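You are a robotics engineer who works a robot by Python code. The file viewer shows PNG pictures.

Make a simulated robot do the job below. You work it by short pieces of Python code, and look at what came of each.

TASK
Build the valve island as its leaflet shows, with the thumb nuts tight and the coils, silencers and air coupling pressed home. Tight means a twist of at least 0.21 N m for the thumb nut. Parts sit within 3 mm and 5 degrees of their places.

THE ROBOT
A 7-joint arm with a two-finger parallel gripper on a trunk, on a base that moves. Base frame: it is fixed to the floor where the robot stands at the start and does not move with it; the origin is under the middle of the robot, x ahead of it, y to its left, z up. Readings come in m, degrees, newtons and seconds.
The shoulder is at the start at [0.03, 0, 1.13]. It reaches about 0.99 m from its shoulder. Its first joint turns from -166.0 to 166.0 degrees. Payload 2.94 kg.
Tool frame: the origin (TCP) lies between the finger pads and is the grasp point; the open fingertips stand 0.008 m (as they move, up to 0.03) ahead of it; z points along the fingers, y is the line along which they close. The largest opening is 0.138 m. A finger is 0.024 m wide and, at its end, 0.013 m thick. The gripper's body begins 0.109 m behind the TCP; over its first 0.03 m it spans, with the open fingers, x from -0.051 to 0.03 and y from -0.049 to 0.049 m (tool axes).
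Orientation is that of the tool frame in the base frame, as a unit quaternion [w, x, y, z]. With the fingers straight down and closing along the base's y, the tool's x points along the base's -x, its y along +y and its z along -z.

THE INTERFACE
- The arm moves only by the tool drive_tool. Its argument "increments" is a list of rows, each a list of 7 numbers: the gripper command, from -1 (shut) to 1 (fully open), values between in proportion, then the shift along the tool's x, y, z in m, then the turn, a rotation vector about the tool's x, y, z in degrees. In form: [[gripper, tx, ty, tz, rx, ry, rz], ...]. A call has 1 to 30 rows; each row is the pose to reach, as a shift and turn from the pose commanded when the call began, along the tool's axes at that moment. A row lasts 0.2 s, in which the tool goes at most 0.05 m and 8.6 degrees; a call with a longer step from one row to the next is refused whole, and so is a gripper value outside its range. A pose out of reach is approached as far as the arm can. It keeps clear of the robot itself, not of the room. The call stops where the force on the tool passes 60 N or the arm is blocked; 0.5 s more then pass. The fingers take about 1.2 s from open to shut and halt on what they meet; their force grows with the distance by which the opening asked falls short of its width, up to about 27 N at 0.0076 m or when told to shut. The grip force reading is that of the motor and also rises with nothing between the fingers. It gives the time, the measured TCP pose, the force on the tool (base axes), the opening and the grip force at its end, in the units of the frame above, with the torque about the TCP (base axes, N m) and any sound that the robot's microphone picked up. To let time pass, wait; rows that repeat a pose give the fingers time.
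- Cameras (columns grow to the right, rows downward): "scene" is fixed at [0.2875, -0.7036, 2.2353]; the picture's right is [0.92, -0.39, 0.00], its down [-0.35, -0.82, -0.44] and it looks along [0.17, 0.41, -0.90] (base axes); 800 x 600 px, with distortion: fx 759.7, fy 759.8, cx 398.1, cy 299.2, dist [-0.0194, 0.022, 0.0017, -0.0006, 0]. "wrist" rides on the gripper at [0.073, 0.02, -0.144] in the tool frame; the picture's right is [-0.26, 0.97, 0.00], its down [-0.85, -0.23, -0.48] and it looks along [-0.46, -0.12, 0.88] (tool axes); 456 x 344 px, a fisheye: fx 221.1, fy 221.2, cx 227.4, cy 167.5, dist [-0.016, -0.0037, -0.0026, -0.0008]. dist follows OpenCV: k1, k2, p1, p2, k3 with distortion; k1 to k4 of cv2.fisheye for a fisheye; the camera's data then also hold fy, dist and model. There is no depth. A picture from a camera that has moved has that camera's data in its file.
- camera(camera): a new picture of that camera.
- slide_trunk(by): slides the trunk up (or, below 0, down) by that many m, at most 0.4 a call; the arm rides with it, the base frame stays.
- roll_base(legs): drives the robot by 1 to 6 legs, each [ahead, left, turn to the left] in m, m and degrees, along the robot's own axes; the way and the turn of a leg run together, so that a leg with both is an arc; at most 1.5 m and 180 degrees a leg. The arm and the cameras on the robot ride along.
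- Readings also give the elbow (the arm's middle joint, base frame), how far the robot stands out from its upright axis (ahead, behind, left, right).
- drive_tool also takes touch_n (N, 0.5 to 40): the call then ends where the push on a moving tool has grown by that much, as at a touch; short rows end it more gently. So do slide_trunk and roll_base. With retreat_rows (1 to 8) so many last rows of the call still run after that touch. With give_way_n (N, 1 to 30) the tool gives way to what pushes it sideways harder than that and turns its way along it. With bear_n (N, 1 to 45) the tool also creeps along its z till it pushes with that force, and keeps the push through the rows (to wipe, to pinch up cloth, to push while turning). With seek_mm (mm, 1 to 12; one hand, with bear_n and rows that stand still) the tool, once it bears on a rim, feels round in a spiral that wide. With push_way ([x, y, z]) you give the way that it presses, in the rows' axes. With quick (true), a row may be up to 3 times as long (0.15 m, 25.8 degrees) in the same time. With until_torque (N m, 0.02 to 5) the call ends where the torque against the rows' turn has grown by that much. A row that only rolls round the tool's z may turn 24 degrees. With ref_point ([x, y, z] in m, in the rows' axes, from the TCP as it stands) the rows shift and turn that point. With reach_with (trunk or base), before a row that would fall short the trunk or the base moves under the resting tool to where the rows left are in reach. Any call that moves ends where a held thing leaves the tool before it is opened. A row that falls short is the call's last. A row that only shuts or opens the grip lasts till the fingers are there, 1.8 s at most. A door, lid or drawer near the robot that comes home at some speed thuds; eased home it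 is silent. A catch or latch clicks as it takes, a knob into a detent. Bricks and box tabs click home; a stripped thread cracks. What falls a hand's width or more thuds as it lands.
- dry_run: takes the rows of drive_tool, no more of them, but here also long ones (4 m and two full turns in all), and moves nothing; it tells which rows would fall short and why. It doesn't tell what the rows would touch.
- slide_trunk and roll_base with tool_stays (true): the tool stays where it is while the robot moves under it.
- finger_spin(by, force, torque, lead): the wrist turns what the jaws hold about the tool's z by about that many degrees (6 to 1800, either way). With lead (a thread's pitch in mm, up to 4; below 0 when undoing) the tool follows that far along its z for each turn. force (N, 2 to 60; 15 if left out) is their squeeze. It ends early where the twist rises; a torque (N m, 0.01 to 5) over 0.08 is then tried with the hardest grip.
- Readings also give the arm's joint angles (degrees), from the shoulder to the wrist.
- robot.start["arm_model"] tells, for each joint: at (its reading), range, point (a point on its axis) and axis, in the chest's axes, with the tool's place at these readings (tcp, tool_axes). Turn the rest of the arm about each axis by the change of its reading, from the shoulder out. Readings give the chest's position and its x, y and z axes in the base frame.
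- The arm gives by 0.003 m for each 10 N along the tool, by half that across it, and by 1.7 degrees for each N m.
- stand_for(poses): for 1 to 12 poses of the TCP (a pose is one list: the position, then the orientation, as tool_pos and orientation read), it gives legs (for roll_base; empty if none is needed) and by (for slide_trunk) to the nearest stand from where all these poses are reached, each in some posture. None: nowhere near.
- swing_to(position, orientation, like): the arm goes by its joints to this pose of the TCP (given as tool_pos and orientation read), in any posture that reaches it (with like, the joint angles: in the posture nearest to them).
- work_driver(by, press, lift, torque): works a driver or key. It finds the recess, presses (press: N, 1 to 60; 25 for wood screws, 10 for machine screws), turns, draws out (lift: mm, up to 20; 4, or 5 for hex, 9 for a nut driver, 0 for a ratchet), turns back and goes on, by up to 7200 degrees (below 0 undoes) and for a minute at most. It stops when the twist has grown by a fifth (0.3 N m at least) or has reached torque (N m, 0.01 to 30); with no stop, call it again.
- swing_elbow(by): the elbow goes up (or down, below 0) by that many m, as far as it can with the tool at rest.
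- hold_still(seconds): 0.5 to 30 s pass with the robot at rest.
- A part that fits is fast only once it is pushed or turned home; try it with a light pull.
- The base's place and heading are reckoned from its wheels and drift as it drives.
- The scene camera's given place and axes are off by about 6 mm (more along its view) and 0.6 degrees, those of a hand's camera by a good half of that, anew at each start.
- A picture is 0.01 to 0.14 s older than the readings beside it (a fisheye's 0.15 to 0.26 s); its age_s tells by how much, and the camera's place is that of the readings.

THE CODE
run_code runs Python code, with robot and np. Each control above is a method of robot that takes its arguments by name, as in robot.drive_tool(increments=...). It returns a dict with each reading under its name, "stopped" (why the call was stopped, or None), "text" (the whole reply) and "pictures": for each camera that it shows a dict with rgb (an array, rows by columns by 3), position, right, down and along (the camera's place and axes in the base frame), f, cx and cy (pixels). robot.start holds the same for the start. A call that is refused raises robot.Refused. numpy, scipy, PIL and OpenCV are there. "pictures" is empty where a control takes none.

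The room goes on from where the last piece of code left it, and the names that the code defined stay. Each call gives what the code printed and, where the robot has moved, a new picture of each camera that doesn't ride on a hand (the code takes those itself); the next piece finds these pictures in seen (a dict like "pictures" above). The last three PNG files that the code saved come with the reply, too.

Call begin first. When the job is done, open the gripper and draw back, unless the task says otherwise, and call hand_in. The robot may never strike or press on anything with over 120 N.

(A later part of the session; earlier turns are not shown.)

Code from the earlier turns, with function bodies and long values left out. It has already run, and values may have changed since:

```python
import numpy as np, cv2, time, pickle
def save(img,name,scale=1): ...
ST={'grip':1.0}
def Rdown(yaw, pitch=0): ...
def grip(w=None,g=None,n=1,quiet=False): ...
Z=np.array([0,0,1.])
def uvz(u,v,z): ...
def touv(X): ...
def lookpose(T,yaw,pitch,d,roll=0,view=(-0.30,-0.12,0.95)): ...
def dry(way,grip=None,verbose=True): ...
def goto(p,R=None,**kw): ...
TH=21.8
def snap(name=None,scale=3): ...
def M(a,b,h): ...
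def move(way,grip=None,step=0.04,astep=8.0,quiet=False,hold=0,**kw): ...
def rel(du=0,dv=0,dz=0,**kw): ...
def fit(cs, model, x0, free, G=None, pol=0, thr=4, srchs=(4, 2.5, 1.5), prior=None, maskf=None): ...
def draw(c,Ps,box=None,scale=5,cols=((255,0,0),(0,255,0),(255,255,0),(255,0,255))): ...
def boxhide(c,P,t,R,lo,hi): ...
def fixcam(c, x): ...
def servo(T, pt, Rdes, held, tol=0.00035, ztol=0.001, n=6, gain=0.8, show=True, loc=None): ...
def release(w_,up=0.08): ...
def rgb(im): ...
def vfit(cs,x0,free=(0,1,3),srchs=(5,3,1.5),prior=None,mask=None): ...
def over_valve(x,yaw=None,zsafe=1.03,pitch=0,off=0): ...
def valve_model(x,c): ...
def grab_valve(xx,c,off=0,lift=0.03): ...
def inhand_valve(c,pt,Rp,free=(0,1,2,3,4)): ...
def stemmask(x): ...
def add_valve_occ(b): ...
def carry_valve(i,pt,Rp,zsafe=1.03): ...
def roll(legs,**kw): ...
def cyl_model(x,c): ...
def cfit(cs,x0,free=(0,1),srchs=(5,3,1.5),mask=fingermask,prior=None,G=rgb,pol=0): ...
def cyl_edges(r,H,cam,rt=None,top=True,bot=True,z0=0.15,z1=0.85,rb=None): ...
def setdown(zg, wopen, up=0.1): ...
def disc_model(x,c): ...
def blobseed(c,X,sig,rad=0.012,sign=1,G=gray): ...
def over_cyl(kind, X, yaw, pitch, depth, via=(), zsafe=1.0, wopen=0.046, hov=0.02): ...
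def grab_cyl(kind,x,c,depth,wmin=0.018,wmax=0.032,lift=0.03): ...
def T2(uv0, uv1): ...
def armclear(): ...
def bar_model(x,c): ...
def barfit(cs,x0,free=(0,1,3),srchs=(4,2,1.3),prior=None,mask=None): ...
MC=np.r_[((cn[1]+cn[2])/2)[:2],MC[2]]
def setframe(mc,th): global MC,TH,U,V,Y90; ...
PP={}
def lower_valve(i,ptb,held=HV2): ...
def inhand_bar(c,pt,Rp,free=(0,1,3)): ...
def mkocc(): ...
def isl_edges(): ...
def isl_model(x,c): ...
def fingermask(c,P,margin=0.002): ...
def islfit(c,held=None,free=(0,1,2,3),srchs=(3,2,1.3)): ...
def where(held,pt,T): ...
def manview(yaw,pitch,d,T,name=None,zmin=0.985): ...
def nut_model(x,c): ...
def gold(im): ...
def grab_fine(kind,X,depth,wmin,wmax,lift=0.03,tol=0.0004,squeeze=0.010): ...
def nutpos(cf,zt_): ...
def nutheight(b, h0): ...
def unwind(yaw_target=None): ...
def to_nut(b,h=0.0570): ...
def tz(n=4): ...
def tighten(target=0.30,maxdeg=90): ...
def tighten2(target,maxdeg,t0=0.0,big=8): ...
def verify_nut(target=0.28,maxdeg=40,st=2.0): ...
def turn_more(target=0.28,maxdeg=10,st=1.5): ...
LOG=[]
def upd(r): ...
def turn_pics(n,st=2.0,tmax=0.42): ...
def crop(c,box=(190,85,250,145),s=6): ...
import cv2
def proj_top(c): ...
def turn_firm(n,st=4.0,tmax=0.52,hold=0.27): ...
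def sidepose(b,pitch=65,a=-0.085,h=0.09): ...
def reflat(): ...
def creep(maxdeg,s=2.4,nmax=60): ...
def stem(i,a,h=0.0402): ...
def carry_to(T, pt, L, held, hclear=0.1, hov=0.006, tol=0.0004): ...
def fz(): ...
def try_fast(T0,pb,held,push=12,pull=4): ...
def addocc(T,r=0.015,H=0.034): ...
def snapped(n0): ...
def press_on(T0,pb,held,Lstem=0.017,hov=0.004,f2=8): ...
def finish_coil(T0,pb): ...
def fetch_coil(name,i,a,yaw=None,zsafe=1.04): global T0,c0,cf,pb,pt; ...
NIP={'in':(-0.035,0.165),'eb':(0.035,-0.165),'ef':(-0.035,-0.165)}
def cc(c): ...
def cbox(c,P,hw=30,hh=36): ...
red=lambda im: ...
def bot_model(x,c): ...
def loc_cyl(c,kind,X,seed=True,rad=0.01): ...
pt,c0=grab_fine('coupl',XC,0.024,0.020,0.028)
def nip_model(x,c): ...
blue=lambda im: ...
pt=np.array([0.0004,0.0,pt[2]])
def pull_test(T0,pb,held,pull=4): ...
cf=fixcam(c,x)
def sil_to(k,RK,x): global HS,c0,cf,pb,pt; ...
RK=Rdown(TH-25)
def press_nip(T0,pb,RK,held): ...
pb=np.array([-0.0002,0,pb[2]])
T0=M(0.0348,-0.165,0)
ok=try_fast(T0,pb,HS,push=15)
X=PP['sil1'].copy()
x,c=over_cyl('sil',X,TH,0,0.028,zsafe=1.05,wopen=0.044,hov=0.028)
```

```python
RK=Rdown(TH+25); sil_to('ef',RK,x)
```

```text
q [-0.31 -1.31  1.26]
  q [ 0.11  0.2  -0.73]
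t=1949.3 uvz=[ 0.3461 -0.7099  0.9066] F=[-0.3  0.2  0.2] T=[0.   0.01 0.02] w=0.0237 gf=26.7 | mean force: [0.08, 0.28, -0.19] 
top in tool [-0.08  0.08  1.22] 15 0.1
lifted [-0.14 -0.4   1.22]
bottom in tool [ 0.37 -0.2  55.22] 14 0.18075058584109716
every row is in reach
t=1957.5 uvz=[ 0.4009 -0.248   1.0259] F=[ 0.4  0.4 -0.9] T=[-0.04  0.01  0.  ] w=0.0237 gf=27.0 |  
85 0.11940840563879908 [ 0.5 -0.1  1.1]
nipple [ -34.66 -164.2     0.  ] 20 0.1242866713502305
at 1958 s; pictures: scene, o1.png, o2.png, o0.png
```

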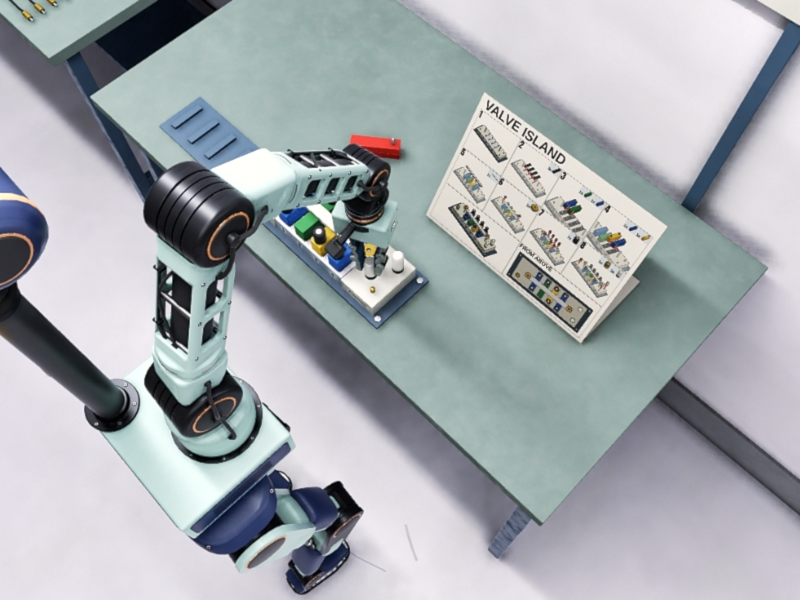

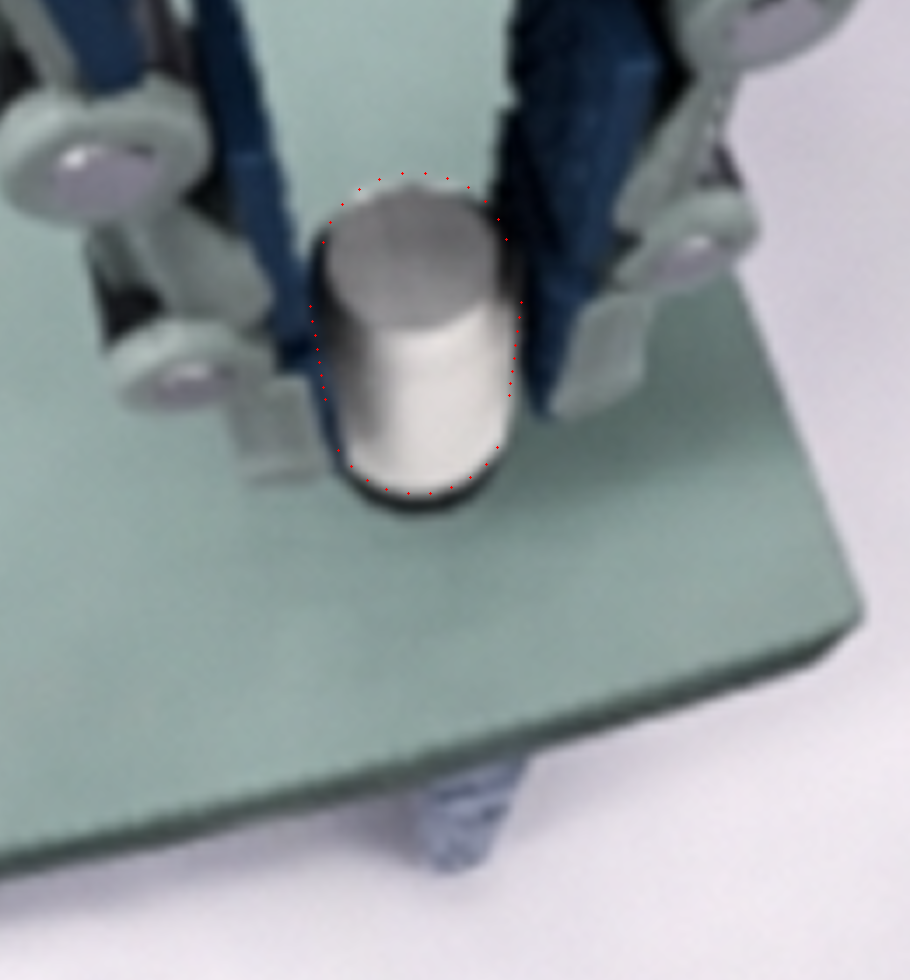

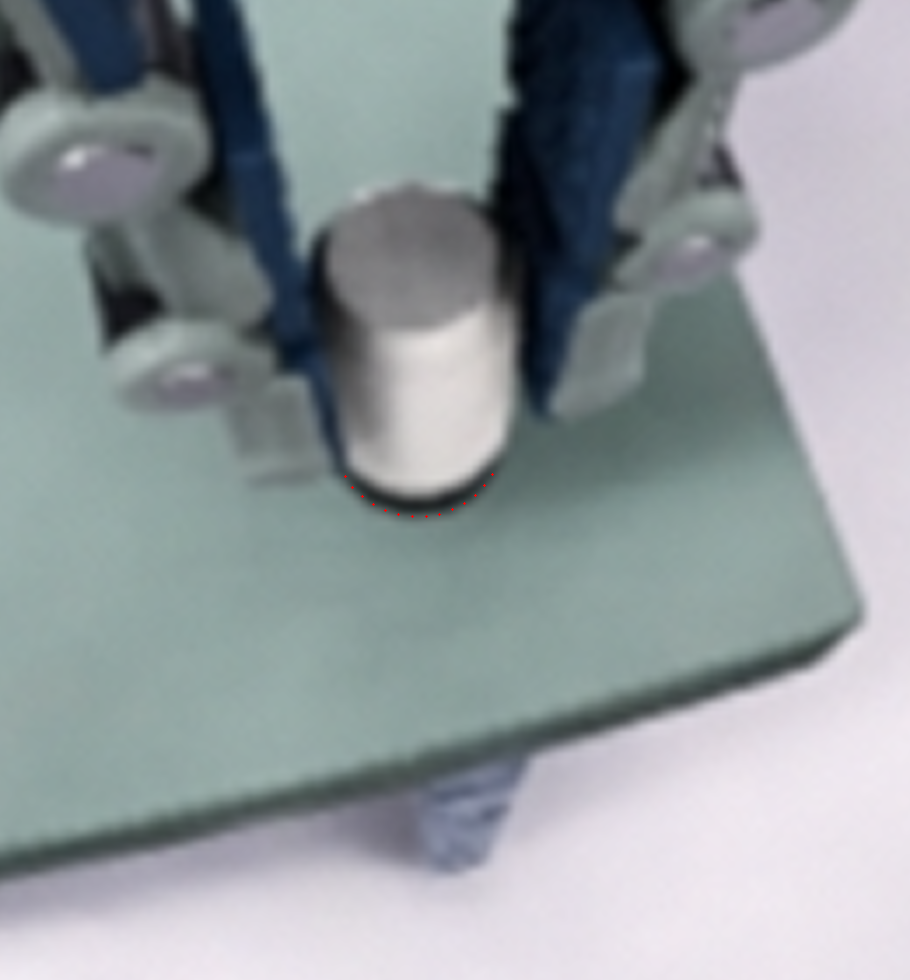

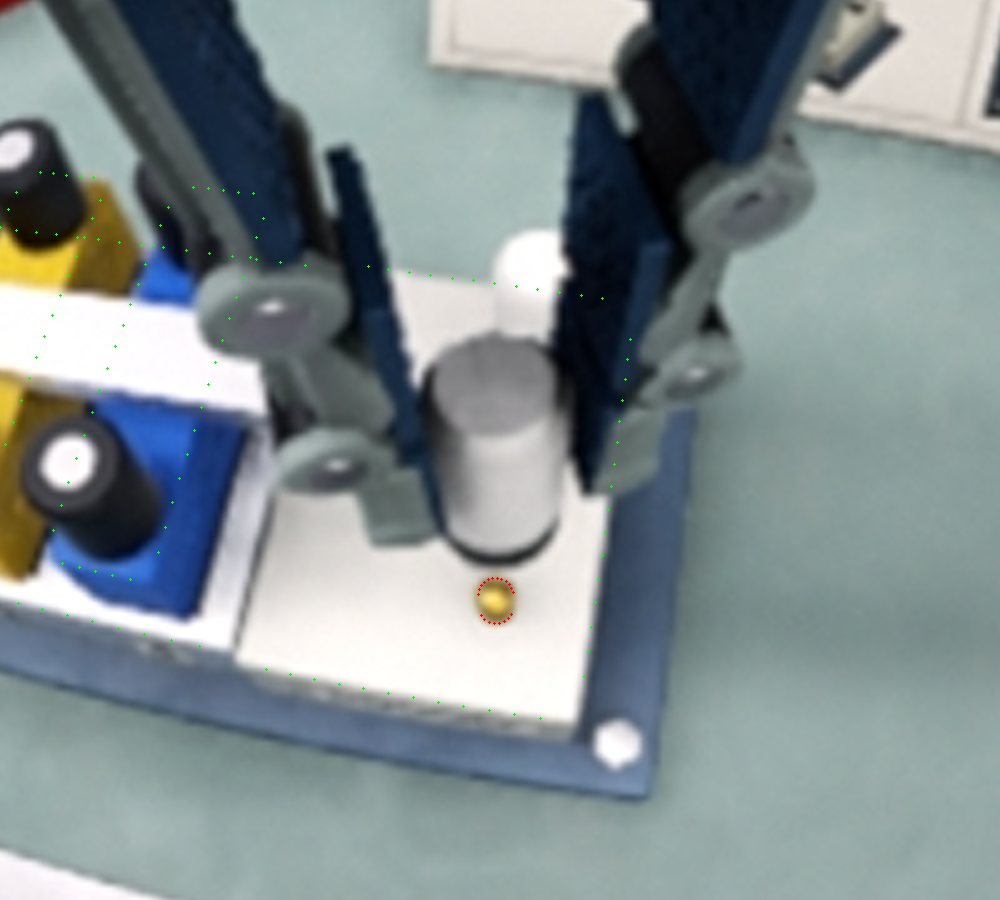

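```python
pb=np.array([0.0001,-0.0002,pb[2]]); T0=M(-0.0351,-0.1645,0)
ok=press_nip(T0,pb,RK,HS); print(ok)
if ok:
    ok=try_fast(T0,pb,HS,push=15); assert ok
    release(0.034,0.085); addocc(T0,0.014,0.057)
```

```text
e [ 0.54  0.43 -8.08] rot [ 0.31 -0.17 -0.15] fit [-0.6 -1.9  1.3] 88 0.14
 e [ 0.27  0.22 -1.13] rot [-0.09  0.19 -0.13] fit [ 0.2 -0.8  0.9] 79 0.15
 part-target mm [-0.9  -0.51 14.18] yaw 25.17 F [ 0.1  0.1 -0. ] T [ 0.01 -0.03 -0.01] 76
  SOUND 1970.2 heard: snap
t=1970.2 uvz=[ 0.4014 -0.2476  0.9517] F=[2.6 1.2 0.4] T=[ 0.06 -0.07 -0.01] w=0.0237 gf=27.1 | heard: snap ; stopped in row 18: TOUCH 
 part-target mm [0.42 0.16 0.47] yaw 25.22 F [ 3.3  1.5 -0.1] T [ 0.03 -0.06 -0.01] 77
 part-target mm [0.49 0.24 0.31] yaw 25.18 F [ 4.7  1.7 -0.2] T [ 0.07 -0.06  0.02] 81
True
t=1974.1 uvz=[ 0.4014 -0.2475  0.9517] F=[0.6 1.2 0.1] T=[ 0.06 -0.08  0.  ] w=0.0237 gf=27.3 | stopped in row 11: TOUCH 
 push [ 1.3  0.9 -0.1] stop
 part-target mm [0.46 0.21 0.36] yaw 25.15 F [ 2.   1.8 -0.6] T [ 0.09 -0.08  0.01] 79
 pull [ 3.9  0.8 -5.2] 3
 part-target mm [0.41 0.15 0.53] yaw 25.15 F [ 3.8  0.9 -5.1] T [ 0.05 -0.06  0.  ] 75
at 1983 s; pictures: scene, o0.png
```

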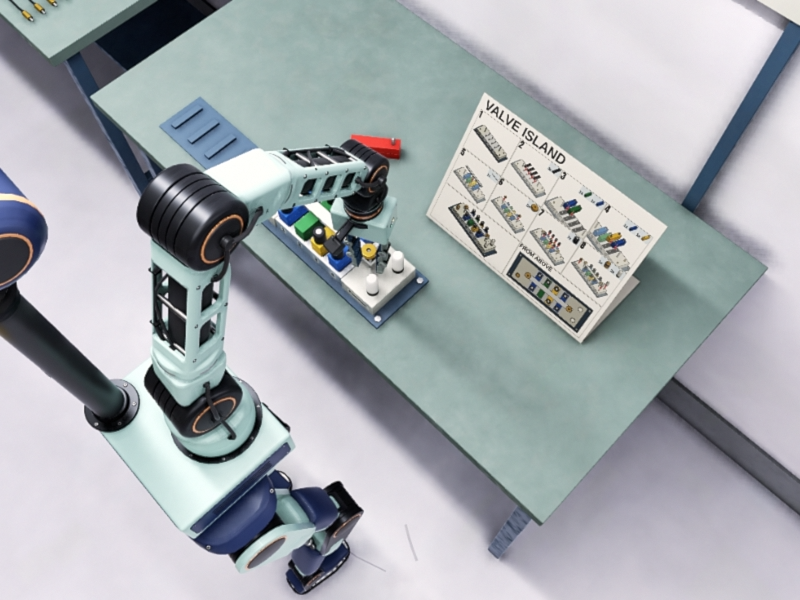

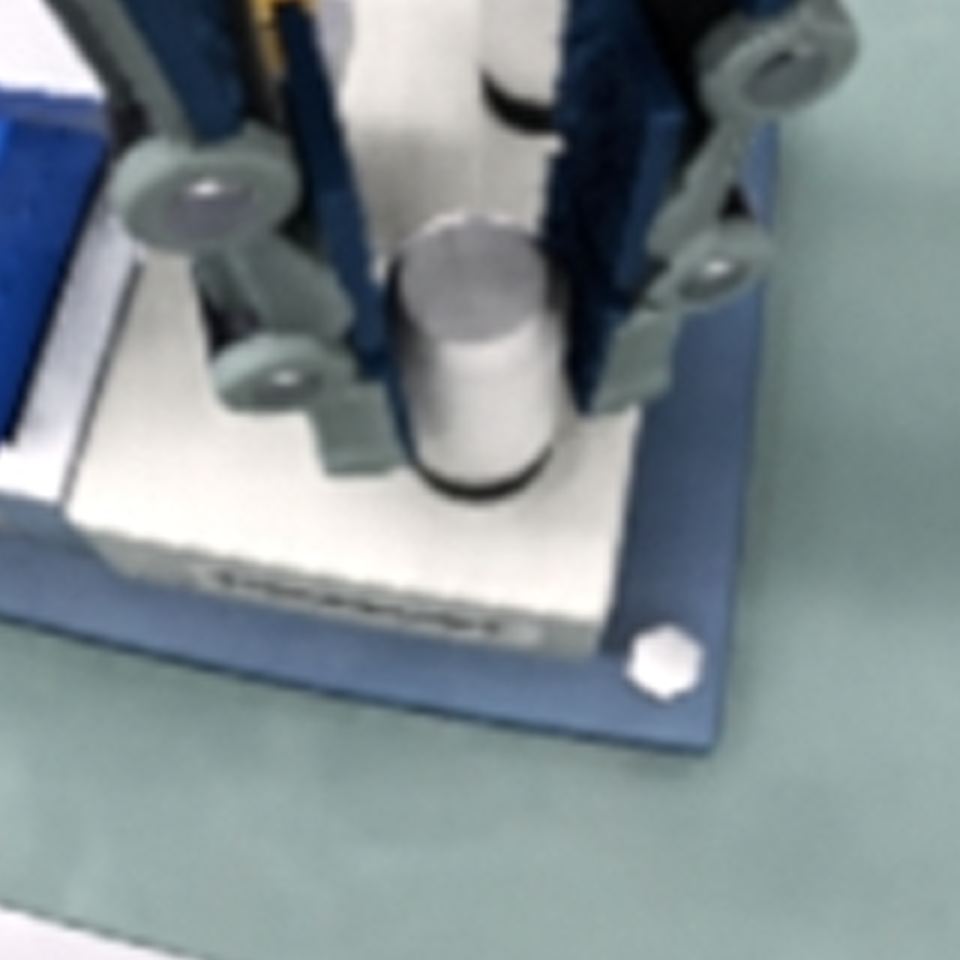

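```python
goto(np.r_[ST['cp'][:2],1.07],quiet=True); grip(0.13,quiet=True)
goto(M(0.03,-0.02,0.165),Rdown(TH),quiet=True)
c1=snap(); x,info=islfit(c1); cf1=fixcam(c1,x)
save(draw(cf1,[],box=(60,60,400,260),scale=4),'o0.png')
tp,R=lookpose(M(0,0,0.04),TH,28,0.25)
print(touv(tp))
if tp[2]>1.0 and dry([(tp,R)],verbose=False):
    goto(tp,R,quiet=True); c2=snap(); save(draw(c2,[],box=(40,20,420,300),scale=4),'o1.png')
```

```text
[ 0.3918 -0.0729  1.0152]
at 1988 s; pictures: scene, o0.png, o1.png
```

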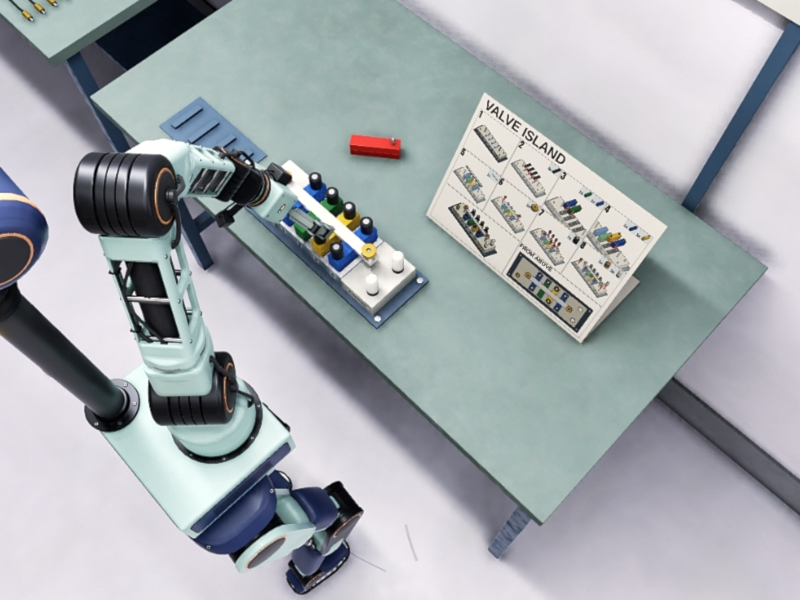

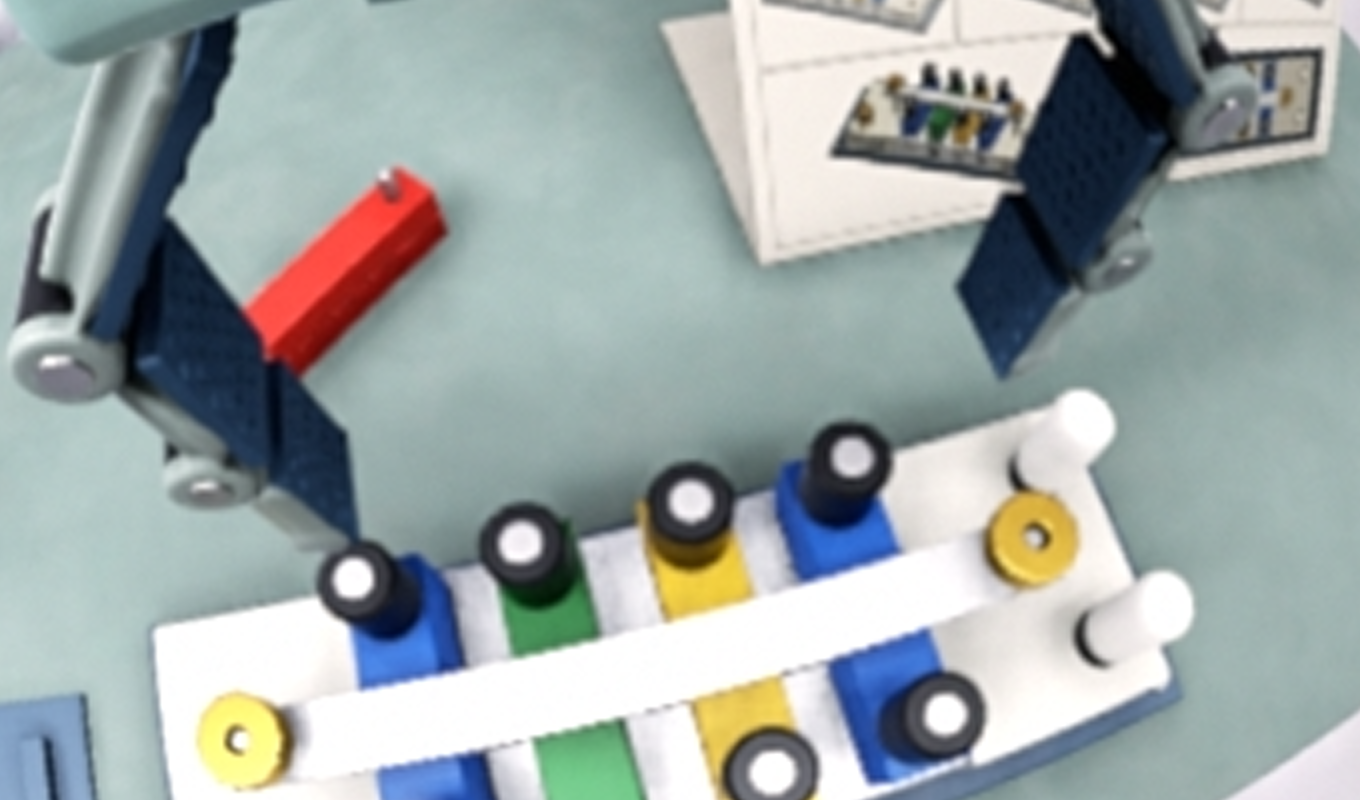

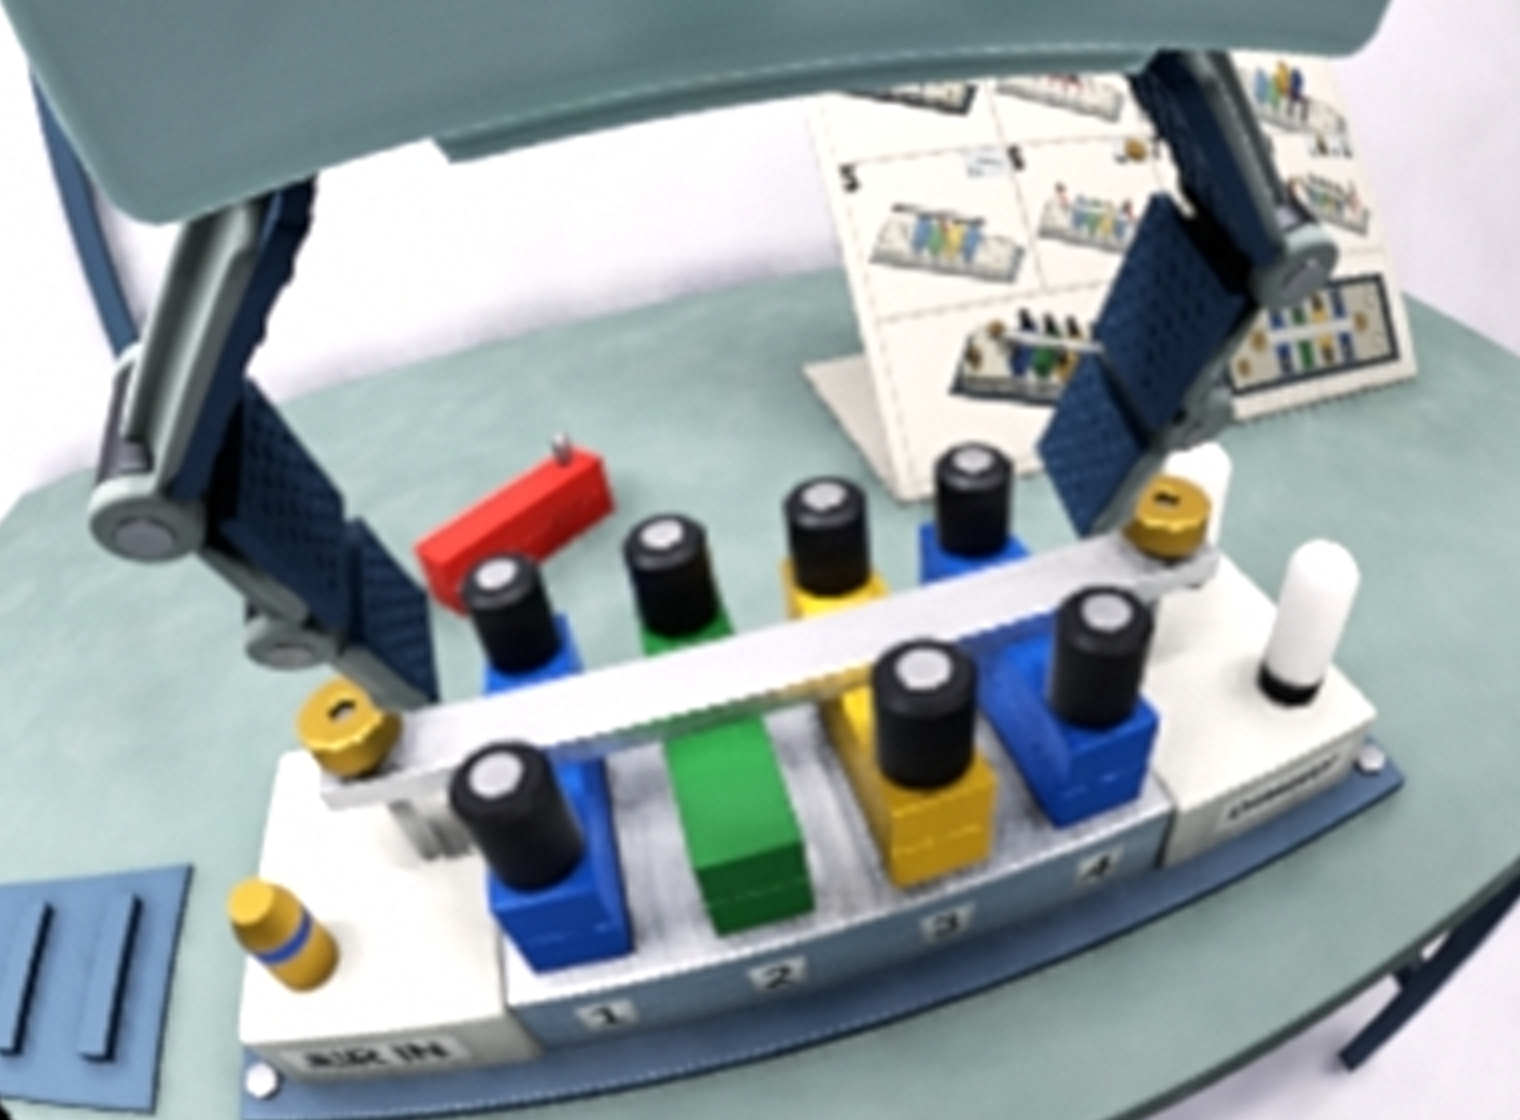

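```python
way=[(ST['cp']+Z*0.08,None),(uvz(0.36,-0.30,1.15),Rdown(TH)),(uvz(0.34,-0.50,1.15),Rdown(TH))]
assert dry(way); move(way); grip(g=1)
now=robot.camera(camera='scene')['pictures']['scene']['rgb']; st=robot.start['pictures']['scene']['rgb']
a=np.vstack([np.asarray(st)[80:350,140:680],np.asarray(now)[80:350,140:680]])
save(cv2.resize(a,None,fx=2,fy=2,interpolation=cv2.INTER_CUBIC),'o0.png'); print(LOG)
```

```text
every row is in reach
t=1991.5 uvz=[ 0.3381 -0.5029  1.1479] F=[ 0.   0.5 -0.1] T=[ 0.   -0.02  0.01] w=0.1303 gf=0.0 |  
t=1992.1 uvz=[ 0.3382 -0.5029  1.1478] F=[ 0.1 -0.7  0.1] T=[ 0.03 -0.03  0.02] w=0.138 gf=0.0 | mean force: [-0.24, -0.05, -0.27] 
[(1537.7, 'heard: snap'), (1604.2, 'heard: snap'), (1644.8, 'heard: snap'), (1684.5, 'heard: snap'), (1725.8, 'heard: snap'), (1768.5, 'heard: snap'), (1814.8, 'heard: snap'), (1881.2, 'heard: snap'), (1927.0, 'heard: snap'), (1970.2, 'heard: snap')]
at 1992 s; pictures: scene, o0.png
```

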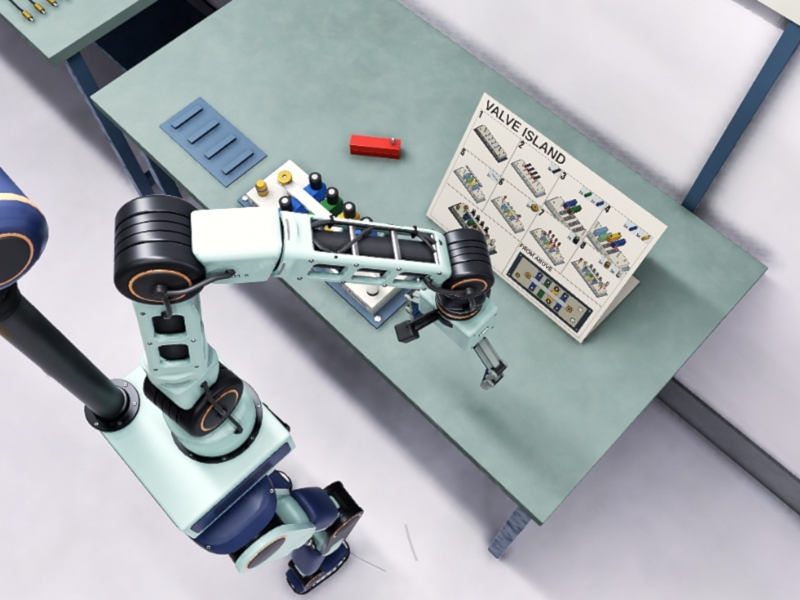

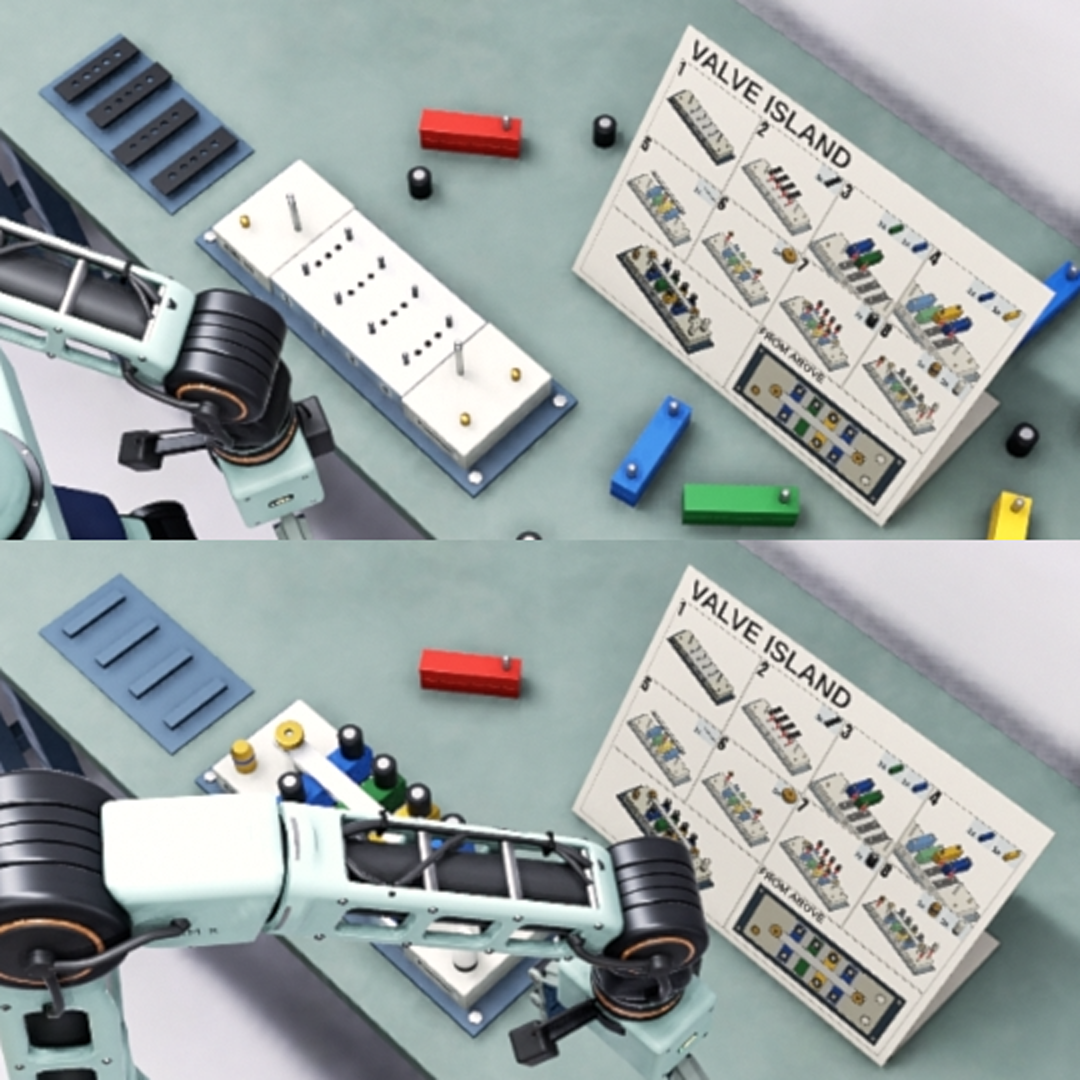

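Request:
hand_in()

```text
Handed in.
```

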